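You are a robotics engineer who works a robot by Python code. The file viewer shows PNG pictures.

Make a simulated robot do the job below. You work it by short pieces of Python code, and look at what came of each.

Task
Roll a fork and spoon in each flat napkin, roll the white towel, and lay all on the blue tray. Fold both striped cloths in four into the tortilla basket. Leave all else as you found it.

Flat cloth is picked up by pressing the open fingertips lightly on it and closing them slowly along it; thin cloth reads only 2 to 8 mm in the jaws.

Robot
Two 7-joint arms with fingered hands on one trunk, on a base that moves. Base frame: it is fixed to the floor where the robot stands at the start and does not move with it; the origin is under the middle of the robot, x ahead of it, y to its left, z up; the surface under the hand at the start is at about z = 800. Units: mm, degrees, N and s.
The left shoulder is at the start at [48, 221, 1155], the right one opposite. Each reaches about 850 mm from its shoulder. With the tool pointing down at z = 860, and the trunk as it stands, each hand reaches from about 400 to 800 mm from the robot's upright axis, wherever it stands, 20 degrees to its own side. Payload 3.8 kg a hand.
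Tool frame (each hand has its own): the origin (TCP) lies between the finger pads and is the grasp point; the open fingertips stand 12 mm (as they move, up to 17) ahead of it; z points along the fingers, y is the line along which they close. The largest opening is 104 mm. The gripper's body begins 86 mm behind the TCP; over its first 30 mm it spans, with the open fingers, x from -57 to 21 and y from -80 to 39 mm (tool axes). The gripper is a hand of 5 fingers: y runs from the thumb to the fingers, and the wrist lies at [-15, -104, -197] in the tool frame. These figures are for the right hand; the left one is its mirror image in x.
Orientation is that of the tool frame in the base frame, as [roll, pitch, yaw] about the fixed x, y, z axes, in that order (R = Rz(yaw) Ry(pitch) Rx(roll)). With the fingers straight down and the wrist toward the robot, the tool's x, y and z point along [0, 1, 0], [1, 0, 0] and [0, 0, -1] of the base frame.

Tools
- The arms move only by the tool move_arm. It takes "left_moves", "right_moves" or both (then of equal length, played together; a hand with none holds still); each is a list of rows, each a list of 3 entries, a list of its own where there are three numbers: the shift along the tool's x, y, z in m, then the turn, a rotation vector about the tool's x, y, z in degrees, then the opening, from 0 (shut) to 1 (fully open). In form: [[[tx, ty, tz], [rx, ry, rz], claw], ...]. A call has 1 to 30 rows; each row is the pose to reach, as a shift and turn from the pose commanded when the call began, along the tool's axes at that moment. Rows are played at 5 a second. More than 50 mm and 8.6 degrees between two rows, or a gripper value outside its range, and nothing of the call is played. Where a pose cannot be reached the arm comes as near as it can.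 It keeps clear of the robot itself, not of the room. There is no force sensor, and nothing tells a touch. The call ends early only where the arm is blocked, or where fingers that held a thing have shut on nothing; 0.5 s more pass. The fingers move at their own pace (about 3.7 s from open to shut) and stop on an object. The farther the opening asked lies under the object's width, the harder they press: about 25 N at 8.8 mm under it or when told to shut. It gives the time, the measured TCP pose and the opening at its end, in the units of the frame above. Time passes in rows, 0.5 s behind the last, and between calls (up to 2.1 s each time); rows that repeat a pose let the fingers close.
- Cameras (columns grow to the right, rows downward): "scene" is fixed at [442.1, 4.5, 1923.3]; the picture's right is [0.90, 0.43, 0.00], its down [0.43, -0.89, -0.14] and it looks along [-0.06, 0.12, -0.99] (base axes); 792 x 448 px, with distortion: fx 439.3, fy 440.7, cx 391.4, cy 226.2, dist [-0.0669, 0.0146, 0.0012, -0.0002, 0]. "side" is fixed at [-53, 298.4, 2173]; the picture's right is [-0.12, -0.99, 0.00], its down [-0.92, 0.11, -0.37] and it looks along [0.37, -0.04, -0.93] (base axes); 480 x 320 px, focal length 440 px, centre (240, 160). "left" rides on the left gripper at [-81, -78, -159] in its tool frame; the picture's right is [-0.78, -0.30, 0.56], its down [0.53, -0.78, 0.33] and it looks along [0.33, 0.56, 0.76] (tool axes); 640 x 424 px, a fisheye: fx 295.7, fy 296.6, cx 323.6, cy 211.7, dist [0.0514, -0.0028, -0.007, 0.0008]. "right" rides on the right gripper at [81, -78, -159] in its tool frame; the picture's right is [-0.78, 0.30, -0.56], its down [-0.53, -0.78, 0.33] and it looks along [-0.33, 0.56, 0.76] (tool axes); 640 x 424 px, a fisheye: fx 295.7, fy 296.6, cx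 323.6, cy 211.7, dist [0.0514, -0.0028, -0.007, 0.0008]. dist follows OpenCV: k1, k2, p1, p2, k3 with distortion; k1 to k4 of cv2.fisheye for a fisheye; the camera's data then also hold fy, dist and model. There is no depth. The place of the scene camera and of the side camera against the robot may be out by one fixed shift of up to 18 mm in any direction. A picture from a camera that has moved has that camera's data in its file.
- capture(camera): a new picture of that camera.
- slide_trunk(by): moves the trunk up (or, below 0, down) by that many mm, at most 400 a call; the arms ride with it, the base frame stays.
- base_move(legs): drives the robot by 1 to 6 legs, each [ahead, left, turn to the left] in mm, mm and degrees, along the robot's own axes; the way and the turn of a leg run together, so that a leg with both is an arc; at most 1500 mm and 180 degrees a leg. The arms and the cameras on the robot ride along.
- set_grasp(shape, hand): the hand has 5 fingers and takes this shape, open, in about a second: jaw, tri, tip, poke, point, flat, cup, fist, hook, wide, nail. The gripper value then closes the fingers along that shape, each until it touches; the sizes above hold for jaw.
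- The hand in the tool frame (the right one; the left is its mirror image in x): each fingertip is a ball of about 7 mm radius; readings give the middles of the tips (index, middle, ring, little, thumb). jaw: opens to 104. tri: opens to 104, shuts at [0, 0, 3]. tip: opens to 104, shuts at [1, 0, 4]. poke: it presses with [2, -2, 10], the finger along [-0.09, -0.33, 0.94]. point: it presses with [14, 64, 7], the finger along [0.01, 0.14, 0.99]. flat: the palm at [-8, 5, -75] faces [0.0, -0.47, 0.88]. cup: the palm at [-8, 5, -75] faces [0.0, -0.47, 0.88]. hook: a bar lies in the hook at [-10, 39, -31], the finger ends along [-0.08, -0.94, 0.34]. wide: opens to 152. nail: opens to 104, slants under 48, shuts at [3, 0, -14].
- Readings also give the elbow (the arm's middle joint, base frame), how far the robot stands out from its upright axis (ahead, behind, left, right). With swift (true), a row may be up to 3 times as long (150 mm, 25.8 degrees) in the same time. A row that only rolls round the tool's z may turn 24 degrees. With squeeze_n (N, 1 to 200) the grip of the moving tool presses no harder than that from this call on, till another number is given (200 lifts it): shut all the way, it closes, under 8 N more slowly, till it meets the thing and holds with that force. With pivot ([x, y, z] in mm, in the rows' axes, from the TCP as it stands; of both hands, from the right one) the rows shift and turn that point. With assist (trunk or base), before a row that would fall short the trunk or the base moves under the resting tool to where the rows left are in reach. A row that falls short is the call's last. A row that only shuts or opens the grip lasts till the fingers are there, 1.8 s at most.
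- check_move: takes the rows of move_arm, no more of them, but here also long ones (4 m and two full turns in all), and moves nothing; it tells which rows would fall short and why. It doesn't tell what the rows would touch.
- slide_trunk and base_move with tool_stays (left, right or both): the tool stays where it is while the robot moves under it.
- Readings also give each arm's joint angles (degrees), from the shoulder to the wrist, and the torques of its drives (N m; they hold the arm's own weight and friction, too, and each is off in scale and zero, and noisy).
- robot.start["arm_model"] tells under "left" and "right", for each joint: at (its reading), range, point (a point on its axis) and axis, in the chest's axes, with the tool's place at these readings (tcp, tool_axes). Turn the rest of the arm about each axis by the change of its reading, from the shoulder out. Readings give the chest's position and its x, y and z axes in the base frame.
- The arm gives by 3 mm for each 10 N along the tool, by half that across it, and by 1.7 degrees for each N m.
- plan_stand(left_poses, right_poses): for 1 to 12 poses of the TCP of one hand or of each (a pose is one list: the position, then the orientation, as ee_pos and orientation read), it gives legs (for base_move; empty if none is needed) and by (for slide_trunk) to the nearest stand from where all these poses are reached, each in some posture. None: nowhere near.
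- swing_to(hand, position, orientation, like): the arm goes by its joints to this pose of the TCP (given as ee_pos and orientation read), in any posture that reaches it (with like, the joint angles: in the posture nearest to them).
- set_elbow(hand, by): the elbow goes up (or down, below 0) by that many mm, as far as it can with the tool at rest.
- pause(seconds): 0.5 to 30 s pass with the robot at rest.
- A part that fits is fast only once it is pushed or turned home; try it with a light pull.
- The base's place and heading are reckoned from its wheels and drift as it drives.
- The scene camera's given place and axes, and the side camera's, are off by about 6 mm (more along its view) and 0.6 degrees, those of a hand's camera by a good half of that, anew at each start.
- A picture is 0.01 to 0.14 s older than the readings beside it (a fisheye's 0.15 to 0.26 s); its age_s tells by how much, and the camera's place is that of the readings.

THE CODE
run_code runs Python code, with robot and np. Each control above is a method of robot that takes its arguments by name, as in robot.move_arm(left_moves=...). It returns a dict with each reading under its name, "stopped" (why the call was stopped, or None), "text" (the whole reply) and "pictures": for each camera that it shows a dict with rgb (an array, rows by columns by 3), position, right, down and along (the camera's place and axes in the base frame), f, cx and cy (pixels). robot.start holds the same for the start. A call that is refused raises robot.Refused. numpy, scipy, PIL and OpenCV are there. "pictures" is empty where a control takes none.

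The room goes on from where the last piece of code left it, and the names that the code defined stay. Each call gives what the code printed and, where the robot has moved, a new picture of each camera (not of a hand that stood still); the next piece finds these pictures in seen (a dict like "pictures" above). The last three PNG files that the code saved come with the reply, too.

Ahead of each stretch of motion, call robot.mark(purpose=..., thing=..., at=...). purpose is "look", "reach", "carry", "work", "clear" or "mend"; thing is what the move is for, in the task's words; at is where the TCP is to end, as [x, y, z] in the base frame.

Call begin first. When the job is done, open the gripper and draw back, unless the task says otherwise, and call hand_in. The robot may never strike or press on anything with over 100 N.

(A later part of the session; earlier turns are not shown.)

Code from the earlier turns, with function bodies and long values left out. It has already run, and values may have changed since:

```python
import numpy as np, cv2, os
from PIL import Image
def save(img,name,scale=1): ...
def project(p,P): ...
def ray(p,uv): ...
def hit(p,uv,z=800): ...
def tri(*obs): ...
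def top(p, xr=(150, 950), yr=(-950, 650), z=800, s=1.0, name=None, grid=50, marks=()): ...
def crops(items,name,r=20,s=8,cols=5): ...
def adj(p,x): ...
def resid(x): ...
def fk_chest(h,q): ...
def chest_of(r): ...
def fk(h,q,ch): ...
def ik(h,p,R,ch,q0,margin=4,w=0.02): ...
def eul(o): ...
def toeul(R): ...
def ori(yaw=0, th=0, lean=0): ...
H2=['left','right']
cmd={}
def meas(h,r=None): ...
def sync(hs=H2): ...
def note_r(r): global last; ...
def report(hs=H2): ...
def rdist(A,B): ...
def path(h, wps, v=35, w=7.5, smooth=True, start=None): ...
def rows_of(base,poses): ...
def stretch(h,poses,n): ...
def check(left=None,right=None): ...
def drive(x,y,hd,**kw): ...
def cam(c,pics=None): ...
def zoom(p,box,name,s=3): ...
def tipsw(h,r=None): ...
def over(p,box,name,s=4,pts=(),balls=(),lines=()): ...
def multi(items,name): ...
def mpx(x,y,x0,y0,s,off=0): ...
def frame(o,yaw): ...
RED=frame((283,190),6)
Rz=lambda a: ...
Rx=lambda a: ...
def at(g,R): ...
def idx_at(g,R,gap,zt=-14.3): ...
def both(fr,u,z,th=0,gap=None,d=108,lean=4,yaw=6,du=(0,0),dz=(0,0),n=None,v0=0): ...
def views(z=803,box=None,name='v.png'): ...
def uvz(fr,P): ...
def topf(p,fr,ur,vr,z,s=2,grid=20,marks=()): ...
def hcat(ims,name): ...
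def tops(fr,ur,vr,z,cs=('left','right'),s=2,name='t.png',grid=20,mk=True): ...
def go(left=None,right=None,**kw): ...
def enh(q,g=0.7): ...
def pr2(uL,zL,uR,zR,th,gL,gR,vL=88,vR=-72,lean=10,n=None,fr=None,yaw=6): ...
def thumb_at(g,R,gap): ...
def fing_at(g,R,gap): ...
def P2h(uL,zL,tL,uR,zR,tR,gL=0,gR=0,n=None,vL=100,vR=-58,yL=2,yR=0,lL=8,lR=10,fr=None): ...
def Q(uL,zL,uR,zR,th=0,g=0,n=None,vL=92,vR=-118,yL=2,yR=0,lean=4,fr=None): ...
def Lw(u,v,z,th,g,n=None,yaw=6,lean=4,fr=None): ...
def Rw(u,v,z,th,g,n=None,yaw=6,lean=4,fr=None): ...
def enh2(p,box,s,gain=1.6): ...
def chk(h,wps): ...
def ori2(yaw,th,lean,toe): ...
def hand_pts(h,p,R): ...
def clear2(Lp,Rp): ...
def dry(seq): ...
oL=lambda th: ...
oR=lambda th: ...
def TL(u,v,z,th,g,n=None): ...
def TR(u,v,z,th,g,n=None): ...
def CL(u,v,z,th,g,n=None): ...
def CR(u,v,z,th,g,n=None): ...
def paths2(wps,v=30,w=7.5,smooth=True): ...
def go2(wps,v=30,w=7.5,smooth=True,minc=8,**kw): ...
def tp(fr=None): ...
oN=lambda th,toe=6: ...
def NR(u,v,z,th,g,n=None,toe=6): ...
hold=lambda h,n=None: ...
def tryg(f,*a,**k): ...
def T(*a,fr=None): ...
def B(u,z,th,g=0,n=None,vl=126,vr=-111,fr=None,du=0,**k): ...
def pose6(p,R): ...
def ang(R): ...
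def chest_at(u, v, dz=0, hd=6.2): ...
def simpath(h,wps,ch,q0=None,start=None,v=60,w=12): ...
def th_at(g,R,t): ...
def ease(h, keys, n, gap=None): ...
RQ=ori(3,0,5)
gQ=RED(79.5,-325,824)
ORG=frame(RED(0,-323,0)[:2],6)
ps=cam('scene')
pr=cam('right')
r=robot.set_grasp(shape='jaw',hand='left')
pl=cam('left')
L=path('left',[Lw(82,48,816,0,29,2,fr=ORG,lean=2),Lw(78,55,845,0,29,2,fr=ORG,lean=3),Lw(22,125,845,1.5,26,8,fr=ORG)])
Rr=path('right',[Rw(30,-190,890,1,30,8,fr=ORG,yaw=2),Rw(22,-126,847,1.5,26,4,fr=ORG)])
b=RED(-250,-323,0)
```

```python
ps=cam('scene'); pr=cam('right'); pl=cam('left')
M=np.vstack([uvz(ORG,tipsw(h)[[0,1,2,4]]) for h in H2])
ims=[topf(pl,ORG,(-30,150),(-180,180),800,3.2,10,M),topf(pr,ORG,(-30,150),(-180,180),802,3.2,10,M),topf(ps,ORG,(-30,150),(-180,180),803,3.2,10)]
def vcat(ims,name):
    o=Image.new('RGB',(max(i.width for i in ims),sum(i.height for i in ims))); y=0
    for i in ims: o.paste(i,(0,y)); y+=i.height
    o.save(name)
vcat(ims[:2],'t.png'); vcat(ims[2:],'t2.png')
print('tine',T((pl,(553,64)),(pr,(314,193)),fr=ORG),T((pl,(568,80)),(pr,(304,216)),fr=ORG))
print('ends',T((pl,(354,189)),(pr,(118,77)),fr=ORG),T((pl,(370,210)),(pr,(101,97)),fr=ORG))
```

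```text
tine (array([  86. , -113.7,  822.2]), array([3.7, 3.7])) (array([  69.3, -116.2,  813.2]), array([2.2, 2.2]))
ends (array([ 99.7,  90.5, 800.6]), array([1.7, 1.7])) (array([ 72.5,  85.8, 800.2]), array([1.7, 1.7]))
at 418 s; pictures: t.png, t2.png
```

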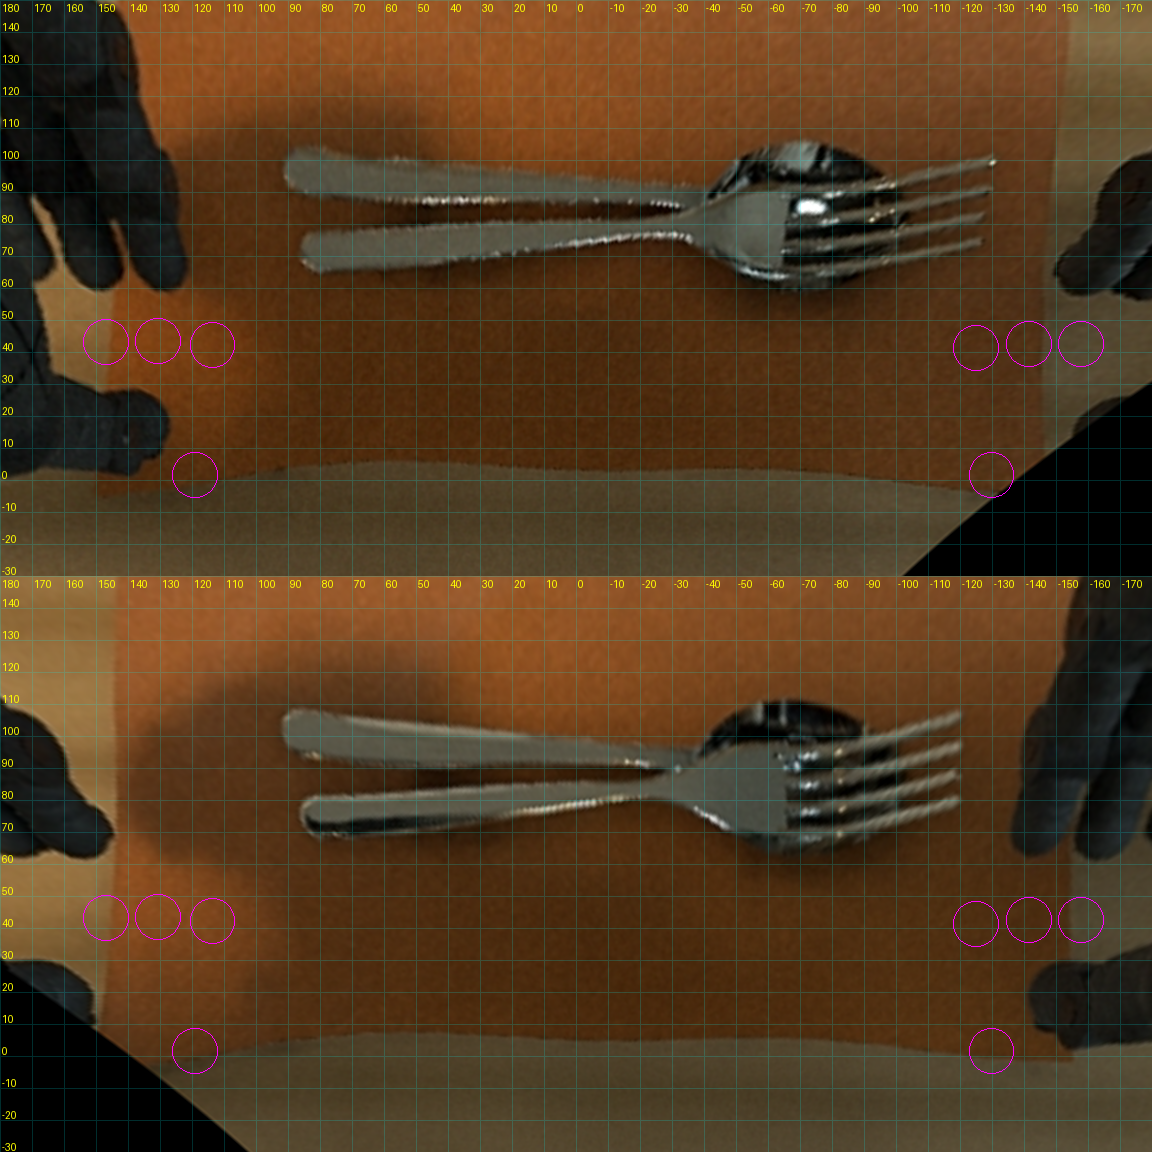

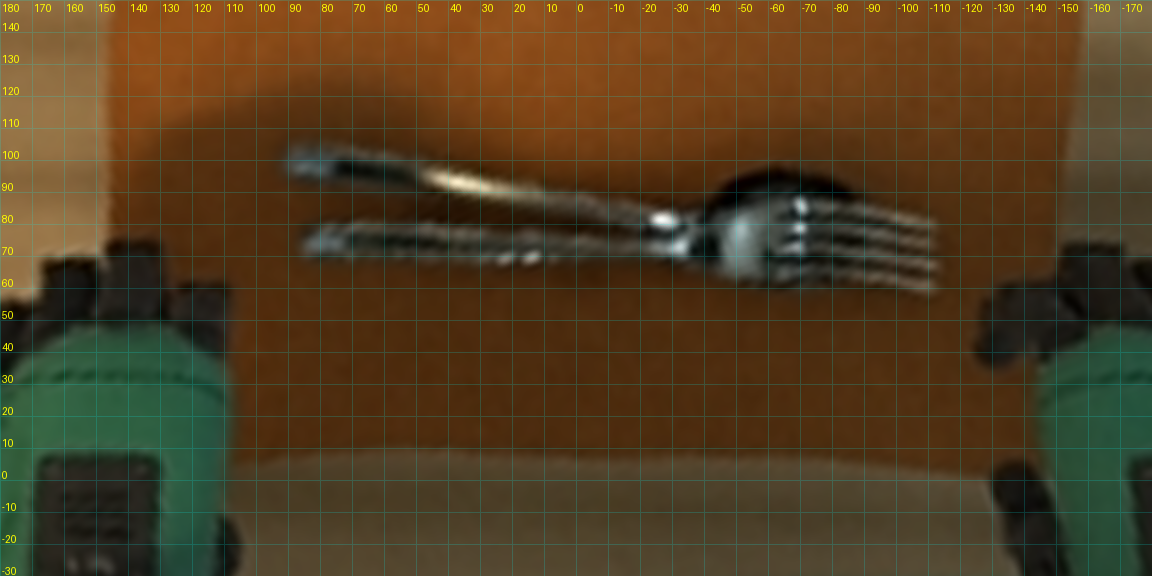

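```python
def P2(u,z,th,g,n=None,vl=122,vr=-129,du=0,dz=2,fr=None,**k): return [Lw(u+du,vl,z,th,g,n,fr=fr or ORG,**k),Rw(u-du,vr,z+dz,th,g,n,fr=fr or ORG,**k)]
robot.mark(purpose='reach',thing='orange napkin',at=[float(x) for x in ORG(23,122,809.3)])
tryg(go2,[P2(23,818,1.5,26,3),P2(23,809.3,1.5,26,3),P2(34,809.3,3.5,0,10),P2(34,809.3,3.5,0,3)],squeeze_n=4,quiet=True,smooth=False); report(); tp(ORG)
robot.mark(purpose='work',thing='orange napkin',at=[float(x) for x in ORG(48,122,836)])
tryg(go2,[P2(34.5,812.5,3.5,0,2),P2(48,836,-4,0,4)],squeeze_n=8,quiet=True); report()
```

```text
left t 422.1 pos [337.5  -6.3 809.9] err [-0.3  0.   0.6] rot err [-0.2  0.1 -0.2] gap 11.0 
   q [15.9, 56.6, -76.8, 126.2, -15.9, -64.3, 91.0] elb [91.9, 292.0, 1113.9] 
   tq [5.06, 4.59, 3.11, 4.03, -0.6, -0.18, -0.03] 
   tips [[-6.6, 9.4, 3.5], [10.8, 12.0, 3.4], [28.1, 7.6, -0.6], [43.4, 10.3, -12.1], [-1.4, -9.7, 1.7]]
right t 422.1 pos [ 364.4 -255.   812.6] err [0.3 1.  1.3] rot err [-0.2  0.1  0.1] gap 9.5 
   q [-31.9, 23.0, -23.9, 126.6, -18.0, -52.1, 41.7] elb [-5.0, -496.1, 1048.0] 
   tq [-1.62, 1.77, 0.09, 3.34, -0.46, 0.01, -0.03] 
   tips [[5.3, 12.3, 3.8], [-10.5, 11.1, 3.0], [-27.7, 7.3, -0.4], [-42.8, 8.8, -12.5], [0.6, -8.6, 2.1]]
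left [[43.2, 115.2, 807.5], [45.9, 132.6, 806.4], [41.4, 150.1, 808.9], [24.1, 120.6, 807.7]]
right [[46.9, -122.5, 809.9], [45.8, -138.3, 809.6], [41.8, -155.7, 811.6], [26.0, -127.3, 810.0]]
t: 423.9
left_ee_pos: [352.4, -4.5, 835.8]
left_orientation: [-176.2, 4.0, 96.4]
left_finger_gap: 0.0
left_shape: jaw
left_fingertips: [[-5.8, 5.2, 4.1], [11.0, 3.5, 2.8], [27.8, 4.1, -0.7], [42.1, 4.9, -11.9], [0.2, -4.3, 2.2]]
left_joint angles: [21.8, 57.1, -73.0, 128.9, 2.1, -67.6, 82.5]
left_joint torques: [6.25, 4.03, 4.01, 4.52, -0.73, 0.04, 0.04]
left_elbow: [110.3, 296.0, 1124.1]
right_ee_pos: [377.7, -254.1, 838.1]
right_orientation: [-175.9, -4.1, 95.8]
right_finger_gap: 8.0
right_shape: jaw
right_fingertips: [[5.7, 9.1, 3.2], [-10.6, 8.5, 1.8], [-27.8, 6.0, 0.7], [-42.7, 7.4, -12.3], [-0.2, -4.6, 0.9]]
right_joint angles: [-24.2, 22.8, -23.1, 129.3, -6.2, -66.9, 35.7]
right_joint torques: [0.55, 0.53, 0.3, 4.34, -0.54, 0.16, 0.0]
right_elbow: [29.0, -492.0, 1032.9]
left joints allow a turn about the tool's z of: [60.0, -60.0]
right joints allow a turn about the tool's z of: [40.0, -250.0]
trunk travel left (down, up): [-363.0, 94.0]
robot x, y, heading: [68.8, -163.1, 5.7]
stands out: [350.0, 340.0, 520.0, 390.0]
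chest position: [47.8, -164.1, 1292.3]
chest axes: [[0.994, 0.1068, -0.0247], [-0.1069, 0.9943, 0.0], [0.0245, 0.0027, 0.9997]]
stopped in row 6 (left hand): the held thing left the tool; the commanded pose is now the measured one
STOPPED stopped in row 6 (left hand): the held thing left the tool; the commanded pose is now the measured one
left t 423.9 pos [352.4  -4.5 835.8] err [ 0.7  0.4 -0.2] rot err [ 0.  -0.2  0.1] gap 0.0 
   q [21.8, 57.1, -73.0, 128.9, 2.1, -67.6, 82.5] elb [110.3, 296.0, 1124.1] 
   tq [6.25, 4.03, 4.01, 4.52, -0.73, 0.04, 0.04] 
   tips [[-5.8, 5.2, 4.1], [11.0, 3.5, 2.8], [27.8, 4.1, -0.7], [42.1, 4.9, -11.9], [0.2, -4.3, 2.2]]
right t 423.9 pos [ 377.7 -254.1  838.1] err [-0.3  0.4  0.1] rot err [0.1 0.1 0.1] gap 8.0 
   q [-24.2, 22.8, -23.1, 129.3, -6.2, -66.9, 35.7] elb [29.0, -492.0, 1032.9] 
   tq [0.55, 0.53, 0.3, 4.34, -0.54, 0.16, 0.0] 
   tips [[5.7, 9.1, 3.2], [-10.6, 8.5, 1.8], [-27.8, 6.0, 0.7], [-42.7, 7.4, -12.3], [-0.2, -4.6, 0.9]]
EXC stopped: stopped in row 6 (left hand): the held thing left the tool; the commanded pose is now the measured one
STOPPED stopped in row 6 (left hand): the held thing left the tool; the commanded pose is now the measured one
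left t 423.9 pos [352.4  -4.5 835.8] err [0. 0. 0.] rot err [0. 0. 0.] gap 0.0 
   q [21.8, 57.1, -73.0, 128.9, 2.1, -67.6, 82.5] elb [110.3, 296.0, 1124.1] 
   tq [6.25, 4.03, 4.01, 4.52, -0.73, 0.04, 0.04] 
   tips [[-5.8, 5.2, 4.1], [11.0, 3.5, 2.8], [27.8, 4.1, -0.7], [42.1, 4.9, -11.9], [0.2, -4.3, 2.2]]
right t 423.9 pos [ 377.7 -254.1  838.1] err [0. 0. 0.] rot err [0. 0. 0.] gap 8.0 
   q [-24.2, 22.8, -23.1, 129.3, -6.2, -66.9, 35.7] elb [29.0, -492.0, 1032.9] 
   tq [0.55, 0.53, 0.3, 4.34, -0.54, 0.16, 0.0] 
   tips [[5.7, 9.1, 3.2], [-10.6, 8.5, 1.8], [-27.8, 6.0, 0.7], [-42.7, 7.4, -12.3], [-0.2, -4.6, 0.9]]
at 424 s; pictures: scene, right, left, side
```

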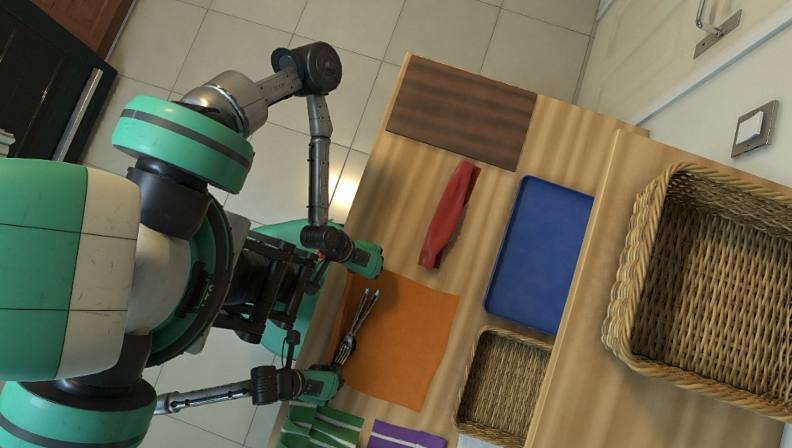

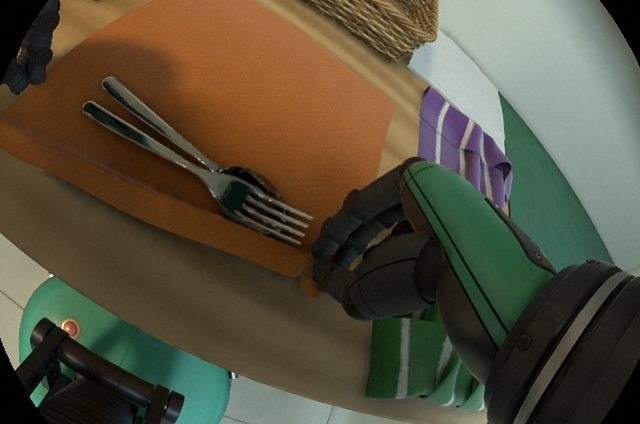

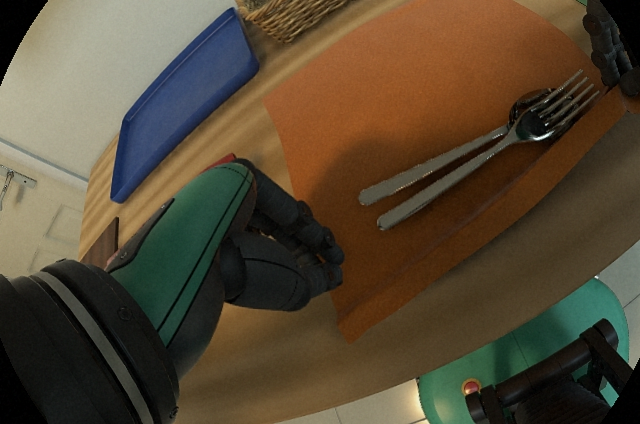

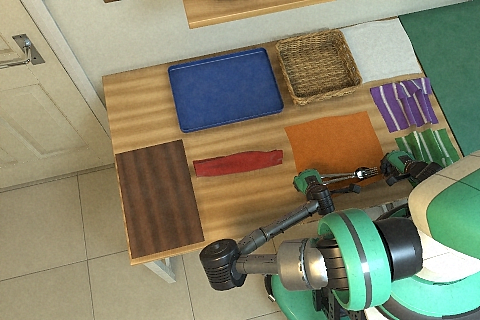

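```python
ps=cam('scene'); pr=cam('right'); pl=cam('left')
M=np.vstack([uvz(ORG,tipsw(h)[[0,1,2,4]]) for h in H2])
vcat([topf(pl,ORG,(-40,140),(-180,180),801,3.2,10,M),topf(pr,ORG,(-40,140),(-180,180),803,3.2,10,M)],'t.png')
hcat([enh2(pl,(260,150,500,380),3.2),enh2(pr,(180,150,420,380),3.2)],'e.png')
```

```text
at 424 s; pictures: t.png, e.png
```

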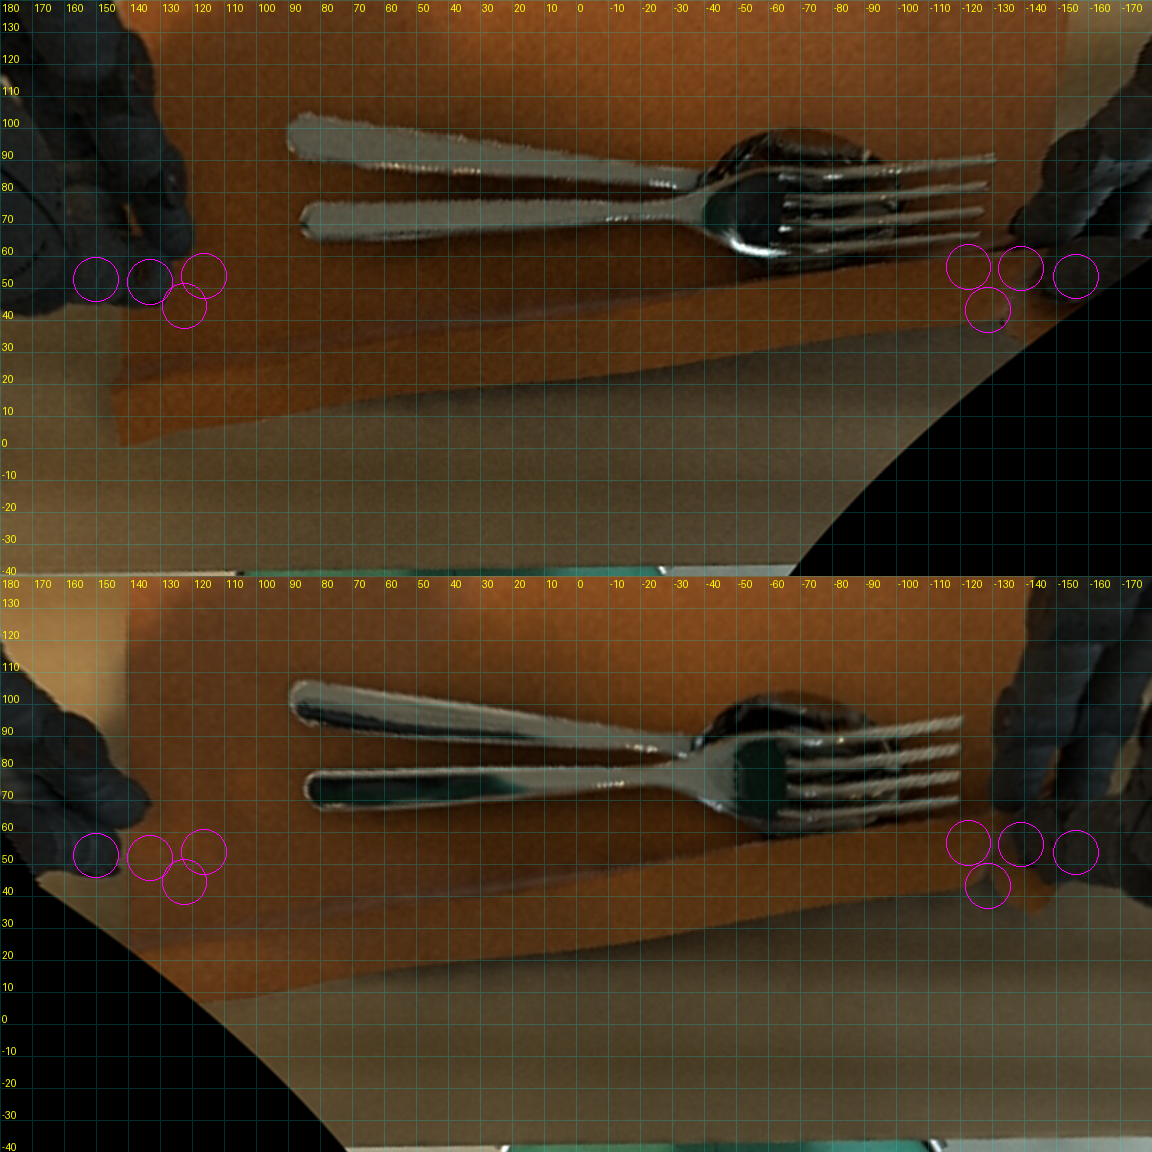

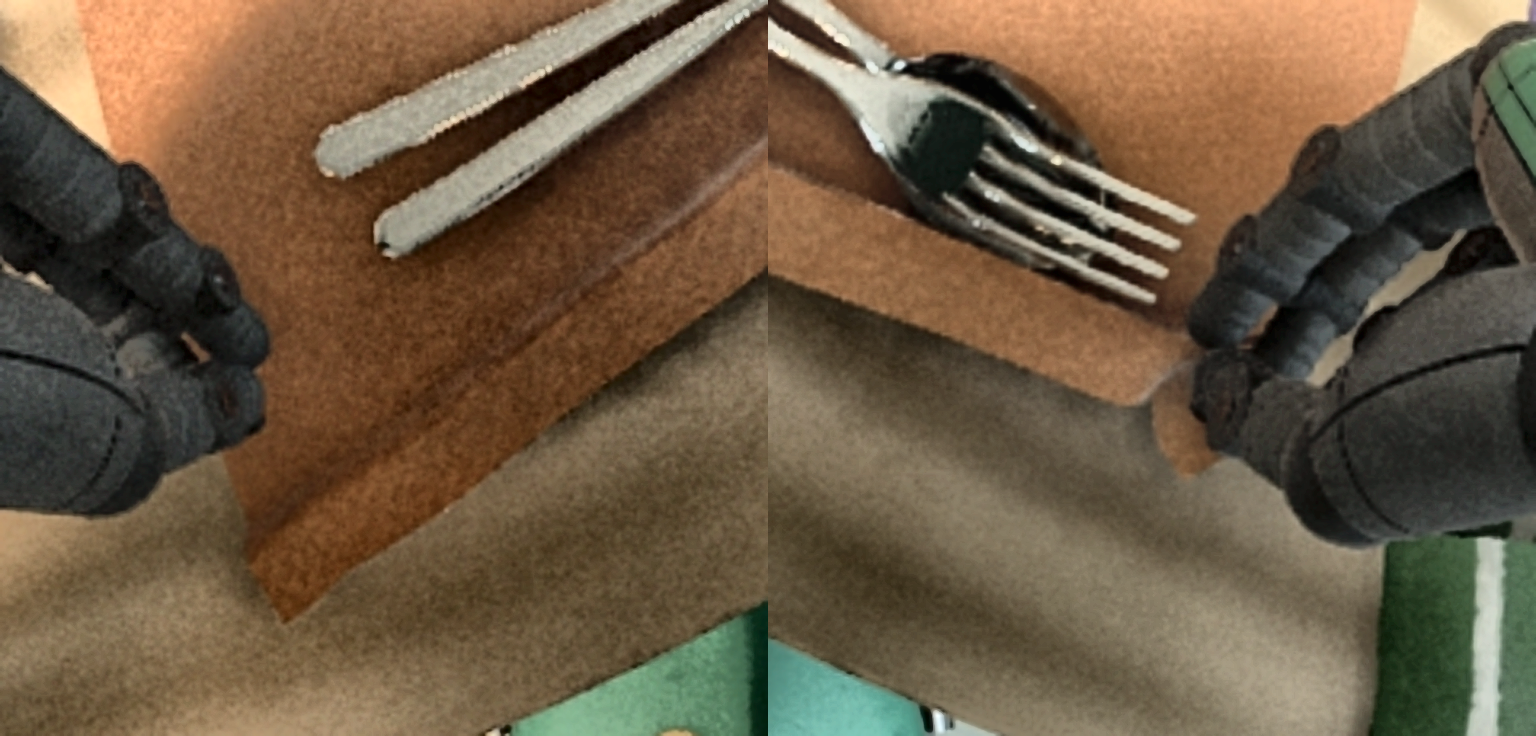

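```python
cmd['right']=[ORG(48,-129,838),ori(6,-4,-4),0]; cmd['left'][2]=0
robot.mark(purpose='mend',thing='orange napkin',at=[float(x) for x in ORG(27,118,808.5)])
LW=lambda u,z,th,g,n,v=118: Lw(u,v,z,th,g,n,fr=ORG)
L=path('left',[LW(28,826,2,30,5),LW(27,808.5,2.5,30,3),LW(31,808.5,4,0,11),LW(31,808.5,4,0,4)],smooth=False)
tryg(go,L,None,squeeze_n=4,quiet=True); report(['left'])
L=path('left',[LW(31,811.5,4,0,2),LW(44,832,-2,0,4)])
tryg(go,L,None,squeeze_n=8,quiet=True); report()
```

```text
left t 428.6 pos [335.1 -10.7 809.7] err [-0.2 -0.1  1.2] rot err [-0.   0.1 -0.2] gap 16.0 
   q [14.6, 55.7, -76.3, 126.2, -17.4, -65.1, 90.7] elb [89.8, 288.8, 1109.9] 
   tq [4.88, 4.55, 3.16, 3.96, -0.61, -0.23, -0.07] 
   tips [[-5.8, 13.3, 2.9], [10.9, 14.0, 3.5], [27.1, 10.5, 0.3], [42.9, 11.6, -12.0], [-0.7, -9.8, 1.1]]
left t 430.3 pos [348.3  -9.  832.4] err [0.1 0.3 0.4] rot err [ 0.2  0.1 -0.1] gap 7.6 
   q [19.4, 56.3, -72.9, 128.9, -2.3, -67.9, 83.4] elb [104.7, 293.1, 1117.9] 
   tq [6.48, 3.84, 4.07, 4.93, -0.71, -0.01, -0.04] 
   tips [[-5.3, 10.1, 3.6], [10.9, 10.4, 2.6], [27.9, 6.6, 0.0], [42.0, 9.2, -11.9], [-0.7, -3.5, 1.1]]
right t 430.3 pos [ 377.9 -254.   837.8] err [-0.1  0.5 -0.2] rot err [0.  0.1 0.1] gap 8.0 
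   q [-24.2, 22.8, -23.1, 129.2, -6.4, -66.8, 35.8] elb [29.0, -492.0, 1032.9] 
   tq [0.11, 1.27, 0.9, 4.43, -0.44, 0.15, 0.02] 
   tips [[5.7, 9.1, 3.2], [-10.6, 8.5, 1.8], [-27.8, 6.0, 0.7], [-42.7, 7.4, -12.3], [-0.2, -4.6, 0.9]]
at 430 s; pictures: scene, left, side
```

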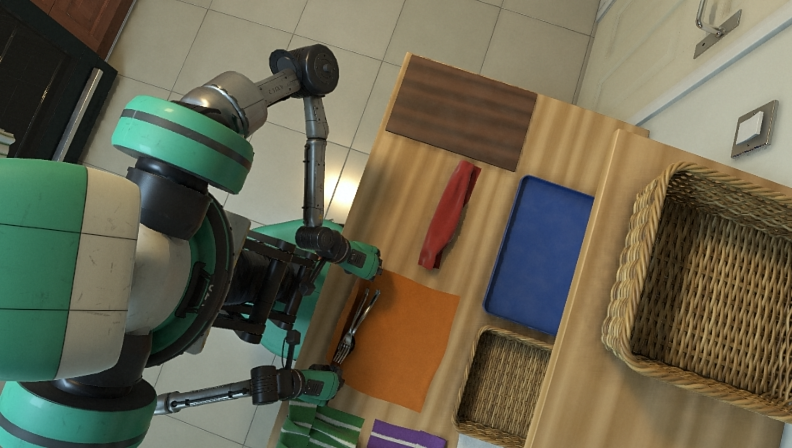

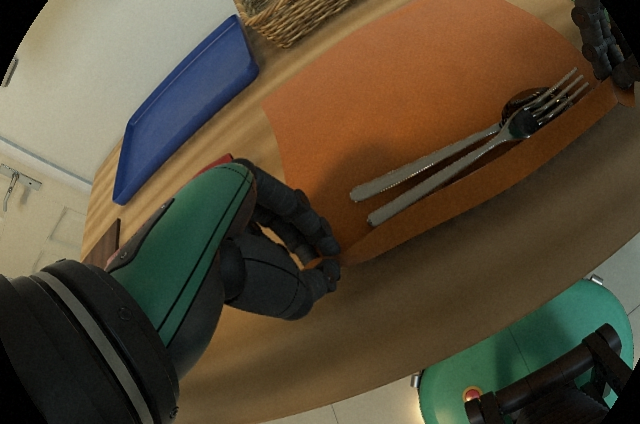

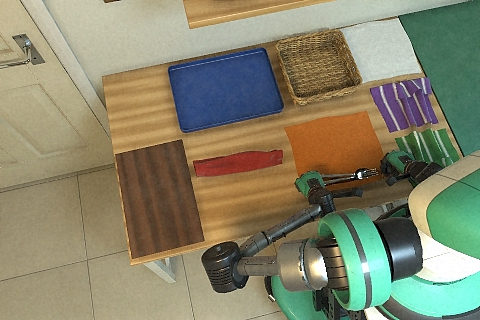

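```python
robot.mark(purpose='work',thing='orange napkin',at=[float(x) for x in ORG(92,117,824)])
tryg(go2,[P2(62,840,-14,0,3,vl=117,vr=-131,dz=4),P2(80,836,-26,0,3,vl=116.5,vr=-132,dz=5),P2(93,826,-36,0,3,vl=116.5,vr=-132,dz=8)],quiet=True); report(); tp(ORG)
ps=cam('scene'); pr=cam('right'); pl=cam('left')
M=np.vstack([uvz(ORG,tipsw(h)[[0,1,2,4]]) for h in H2])
vcat([topf(pl,ORG,(0,160),(-180,180),815,3.2,10,M),topf(pr,ORG,(0,160),(-180,180),817,3.2,10,M)],'t.png')
```

```text
left t 432.8 pos [397.   -5.5 826.8] err [-0.1  0.1  0.8] rot err [-0.  -0.2 -0.2] gap 4.6 
   q [37.3, 42.3, -66.2, 102.2, 50.7, -79.2, 56.0] elb [191.0, 251.0, 1108.1] 
   tq [11.17, 3.24, 5.94, 3.87, -0.15, 0.07, 0.02] 
   tips [[-6.1, 8.7, 4.3], [10.5, 8.5, 3.2], [28.0, 4.4, 0.7], [43.3, 6.1, -12.3], [-0.7, -3.5, 1.1]]
right t 432.8 pos [ 423.1 -252.4  834.1] err [0.  0.4 0.1] rot err [-0.  -0.2 -0.1] gap 5.3 
   q [5.9, 12.8, -20.0, 103.7, 16.3, -100.9, 25.8] elb [166.8, -429.0, 1007.1] 
   tq [5.15, 0.61, 1.6, 4.21, -0.28, -0.11, 0.01] 
   tips [[5.7, 7.8, 4.2], [-10.7, 6.7, 2.4], [-27.6, 4.4, -0.5], [-43.0, 6.3, -12.1], [-0.2, -4.6, 0.9]]
left [[97.7, 110.2, 818.6], [97.6, 126.9, 818.6], [95.1, 144.5, 822.0], [89.5, 115.9, 828.0]]
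right [[97.2, -125.7, 826.5], [96.7, -142.1, 827.6], [95.8, -159.2, 830.4], [88.8, -131.8, 836.1]]
at 433 s; pictures: scene, right, left, side, t.png
```

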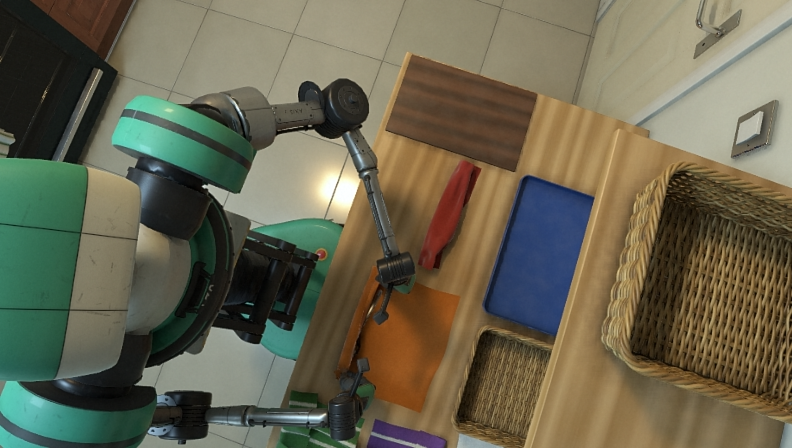

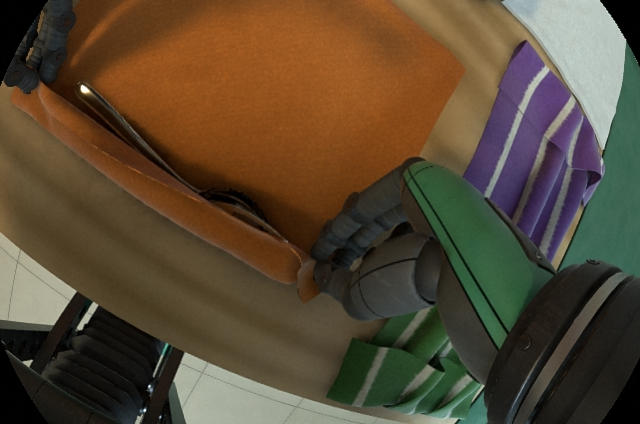

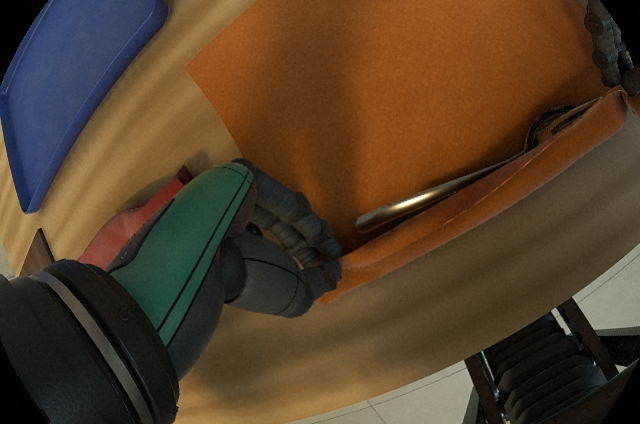

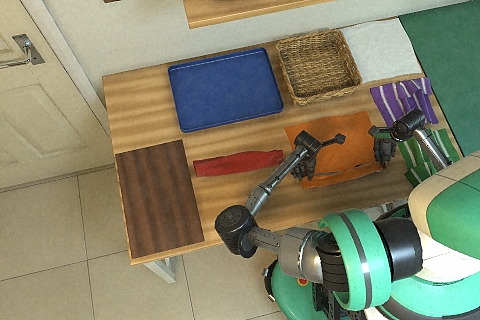

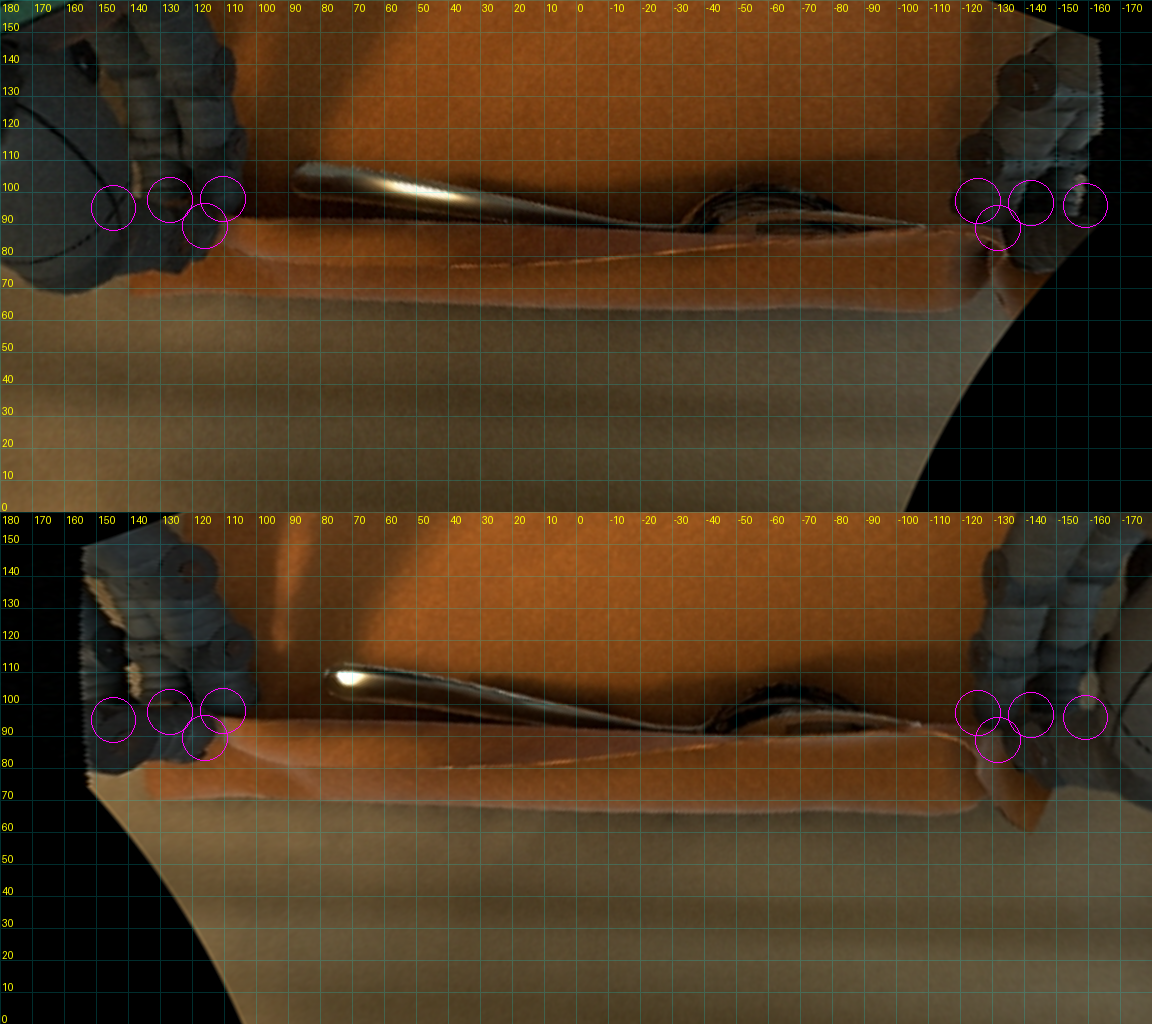

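```python
robot.mark(purpose='clear',thing='orange napkin',at=[float(x) for x in ORG(230,120,860)])
tryg(go2,[P2(95,826,-36,14,3,vl=116.5,vr=-132,dz=7),P2(113,824,-28,15,3,vl=116.5,vr=-132,dz=6),P2(134,821,-18,15,3,vl=116.5,vr=-132,dz=5),P2(160,840,-10,20,3,vl=118,vr=-130,dz=3),P2(215,860,0,28,3,vl=120,vr=-126)],quiet=True); report(); tp(ORG)
ps=cam('scene'); pr=cam('right'); pl=cam('left')
M=np.vstack([uvz(ORG,tipsw(h)[[0,1,2,4]]) for h in H2])
hcat([topf(pl,ORG,(20,340),(-180,180),803,2.2,20,M),topf(pr,ORG,(20,340),(-180,180),805,2.2,20,M)],'t.png')
```

```text
left t 436.6 pos [517.5  10.9 860.3] err [-0.5  0.3  0.3] rot err [-0.1 -0.  -0.2] gap 26.2 
   q [36.5, 44.8, -65.8, 106.3, 18.2, -61.3, 66.7] elb [183.0, 259.9, 1113.2] 
   tq [11.26, 3.48, 6.24, 4.17, -0.7, 0.34, 0.02] 
   tips [[-5.7, 20.6, 3.9], [11.1, 21.2, 4.3], [28.4, 22.0, 0.5], [42.7, 23.5, -12.0], [1.3, -22.1, 3.1]]
right t 436.6 pos [ 543.7 -233.4  862.3] err [-0.1  0.7  0.3] rot err [ 0.  -0.1 -0. ] gap 28.5 
   q [4.7, 14.4, -21.9, 106.6, 2.0, -68.8, 27.8] elb [161.0, -437.0, 1008.0] 
   tq [5.48, 0.64, 2.01, 4.65, -0.49, 0.32, 0.04] 
   tips [[6.1, 21.0, 4.1], [-11.1, 20.7, 2.9], [-27.7, 21.2, 0.0], [-41.7, 23.3, -12.5], [0.3, -22.2, 3.4]]
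left [[235.1, 114.3, 856.8], [235.7, 131.1, 855.2], [236.6, 148.6, 857.8], [192.4, 121.5, 857.1]]
right [[236.0, -119.0, 858.7], [235.7, -136.2, 858.7], [236.2, -153.0, 860.4], [192.8, -124.8, 858.9]]
at 437 s; pictures: scene, right, left, side, t.png
```

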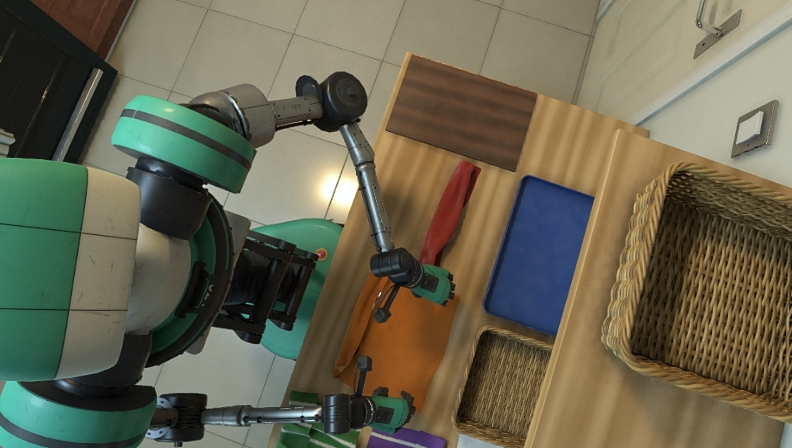

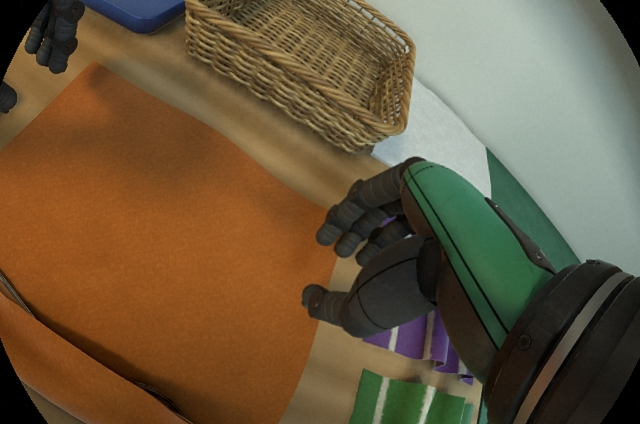

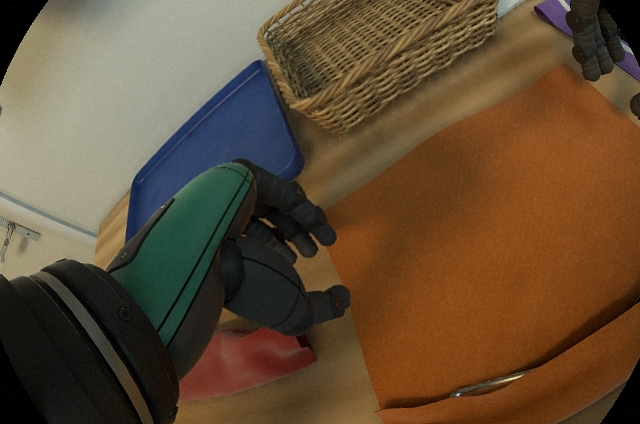

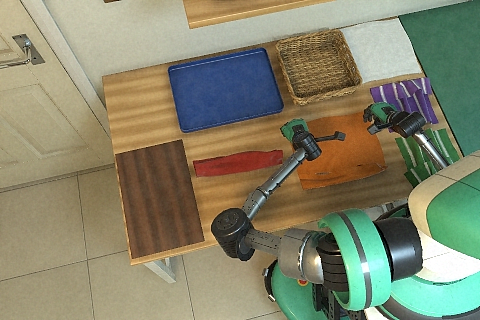

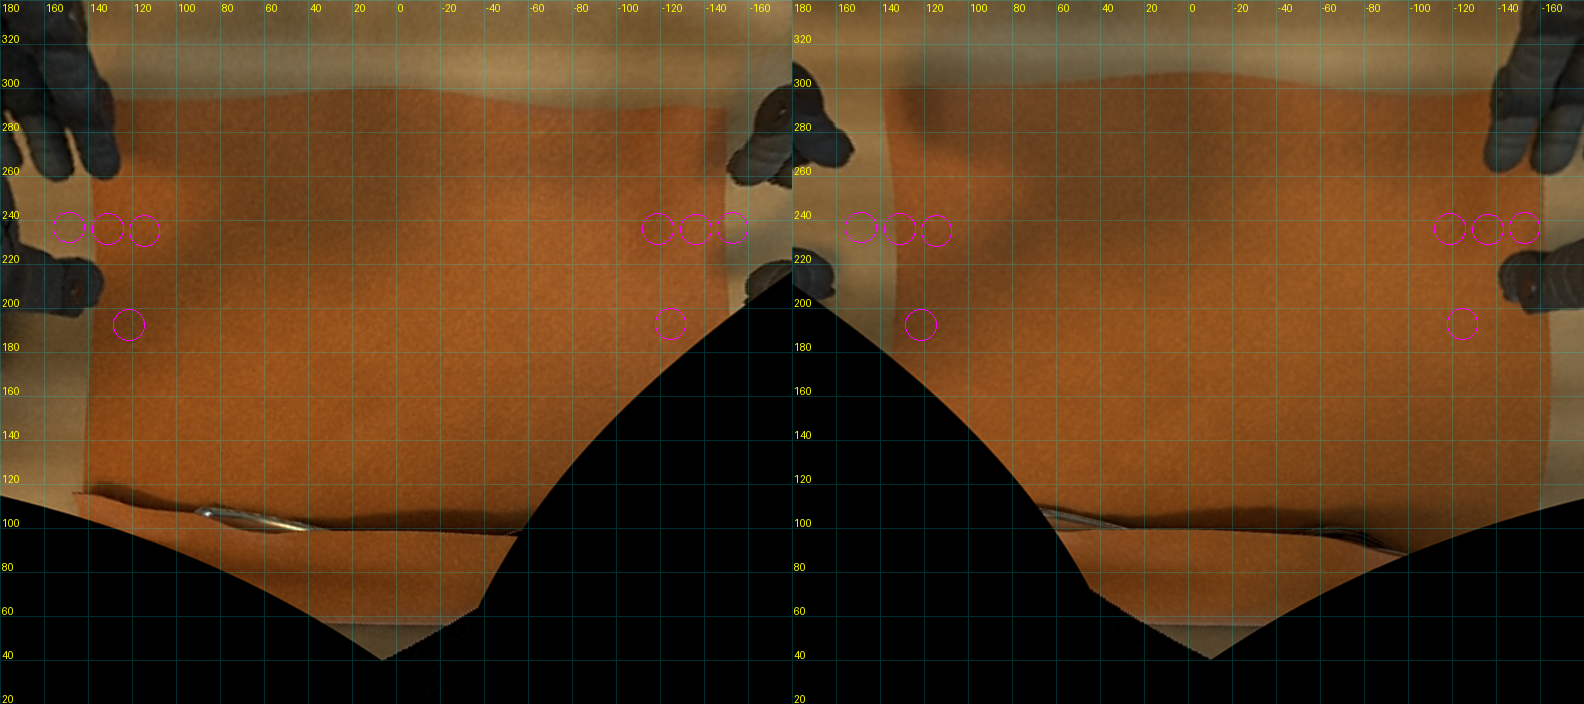

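```python
pd=cam('side')
hcat([topf(ps,ORG,(0,200),(-180,180),815,2.2,20),topf(pd,ORG,(0,200),(-180,180),815,2.2,20)],'t.png')
hcat([enh2(ps,(315,260,415,400),6),enh2(pd,(290,140,400,200),8)],'e.png')
```

```text
at 437 s; pictures: t.png, e.png
```

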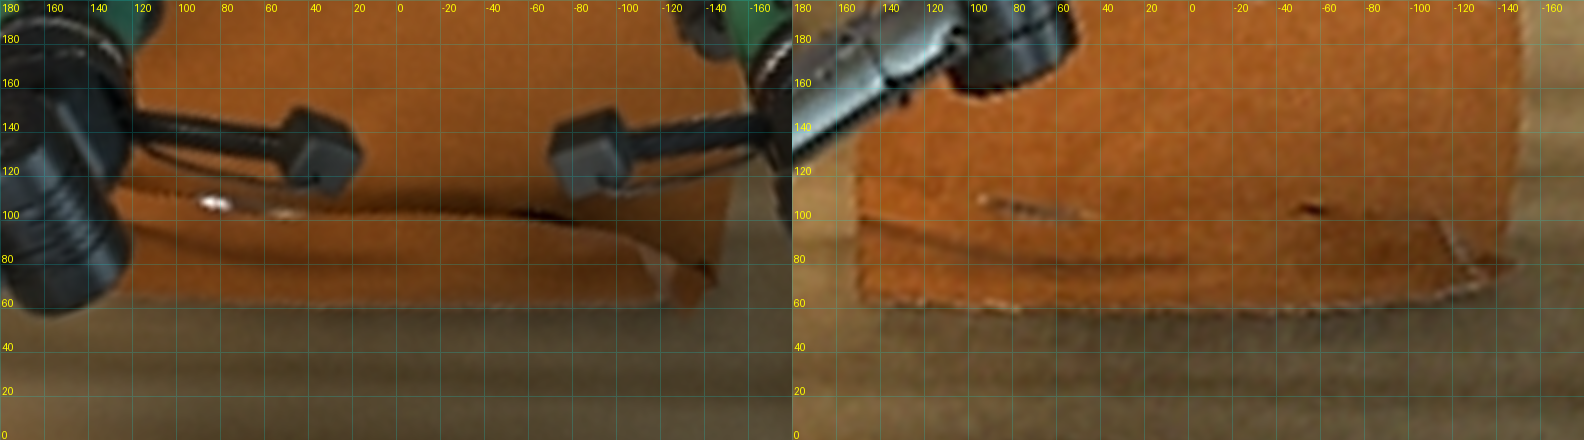

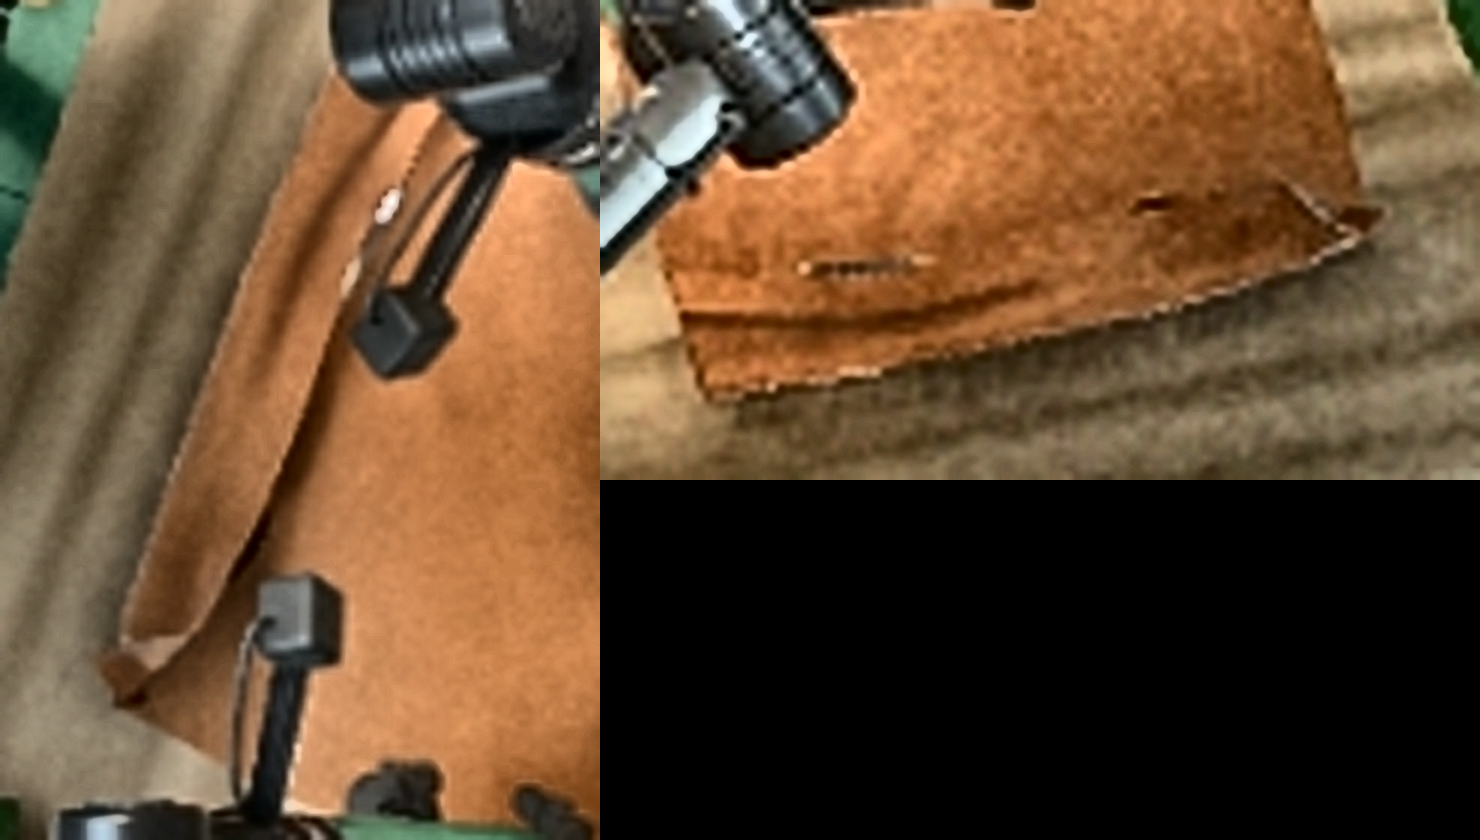

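```python
robot.mark(purpose='reach',thing='orange napkin',at=[float(x) for x in ORG(272,116,808.6)])
K=dict(vl=116,vr=-131,du=-1)
tryg(go2,[P2(270,826,1.5,30,4,**K),P2(273,808.6,2,30,4,dz=2.5,**K)],squeeze_n=4,quiet=True)
tryg(go2,[P2(268,808.6,4,0,11,dz=2.5,**K),P2(268,808.6,4,0,4,dz=2.5,**K)],squeeze_n=4,quiet=True,smooth=False); report(); tp(ORG)
robot.mark(purpose='work',thing='orange napkin',at=[float(x) for x in ORG(268,116,838)])
tryg(go2,[P2(268,811.6,4,0,2,dz=2.5,**K),P2(266,836,4,0,4,**K)],squeeze_n=8,quiet=True); report()
```

```text
left t 442.1 pos [570.5  11.8 810.3] err [ 0.3 -0.2  1.7] rot err [-0.2  0.1 -0.2] gap 0.0 
   q [37.2, 36.0, -67.2, 88.4, 12.3, -50.2, 66.3] elb [203.9, 224.9, 1092.9] 
   tq [11.38, 3.06, 4.91, 3.0, -0.29, -0.12, -0.08] 
   tips [[-6.7, 4.4, 4.5], [10.5, 1.2, 4.0], [26.6, -0.6, 1.2], [43.0, 1.9, -12.3], [0.0, -4.9, 4.4]]
right t 442.1 pos [ 597.6 -232.2  811.9] err [-0.4  1.2  0.8] rot err [ 0.1 -0.1  0.1] gap 11.8 
   q [11.4, 13.6, -24.3, 88.9, 1.5, -53.7, 29.2] elb [192.9, -428.2, 1014.0] 
   tq [6.19, 0.17, 1.99, 3.45, -0.45, 0.15, 0.01] 
   tips [[6.1, 10.6, 3.2], [-11.1, 12.1, 3.0], [-28.0, 8.4, 0.0], [-42.9, 9.8, -12.2], [0.5, -8.6, 2.7]]
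left [[271.9, 108.7, 806.6], [268.9, 125.9, 805.6], [267.0, 142.2, 807.1], [262.7, 115.4, 805.6]]
right [[279.5, -123.4, 809.9], [281.1, -140.6, 809.0], [277.3, -157.7, 810.5], [260.4, -129.1, 808.6]]
left t 444.0 pos [568.5  12.1 836.1] err [0.3 0.3 0.1] rot err [-0.1  0.1 -0.2] gap 0.0 
   q [37.9, 38.1, -66.0, 93.5, 14.3, -53.8, 65.4] elb [202.1, 234.9, 1099.9] 
   tq [13.21, 2.03, 6.31, 3.56, -0.52, 0.25, -0.04] 
   tips [[-6.0, 2.2, 3.6], [10.9, 3.1, 4.2], [27.1, 3.1, 0.9], [42.9, 6.0, -11.7], [1.6, -6.5, 4.6]]
right t 444.0 pos [ 595.6 -233.4  837.3] err [-0.4  0.2 -0.7] rot err [0.  0.  0.1] gap 3.4 
   q [11.2, 14.4, -23.7, 93.8, 2.4, -58.1, 28.7] elb [191.9, -433.3, 1014.1] 
   tq [7.37, -0.35, 2.51, 4.2, -0.44, 0.31, 0.0] 
   tips [[6.3, 7.5, 3.6], [-11.2, 6.3, 2.9], [-28.0, 4.2, 0.2], [-43.5, 5.5, -11.9], [0.6, -4.1, 0.8]]
at 444 s; pictures: scene, right, left, side
```

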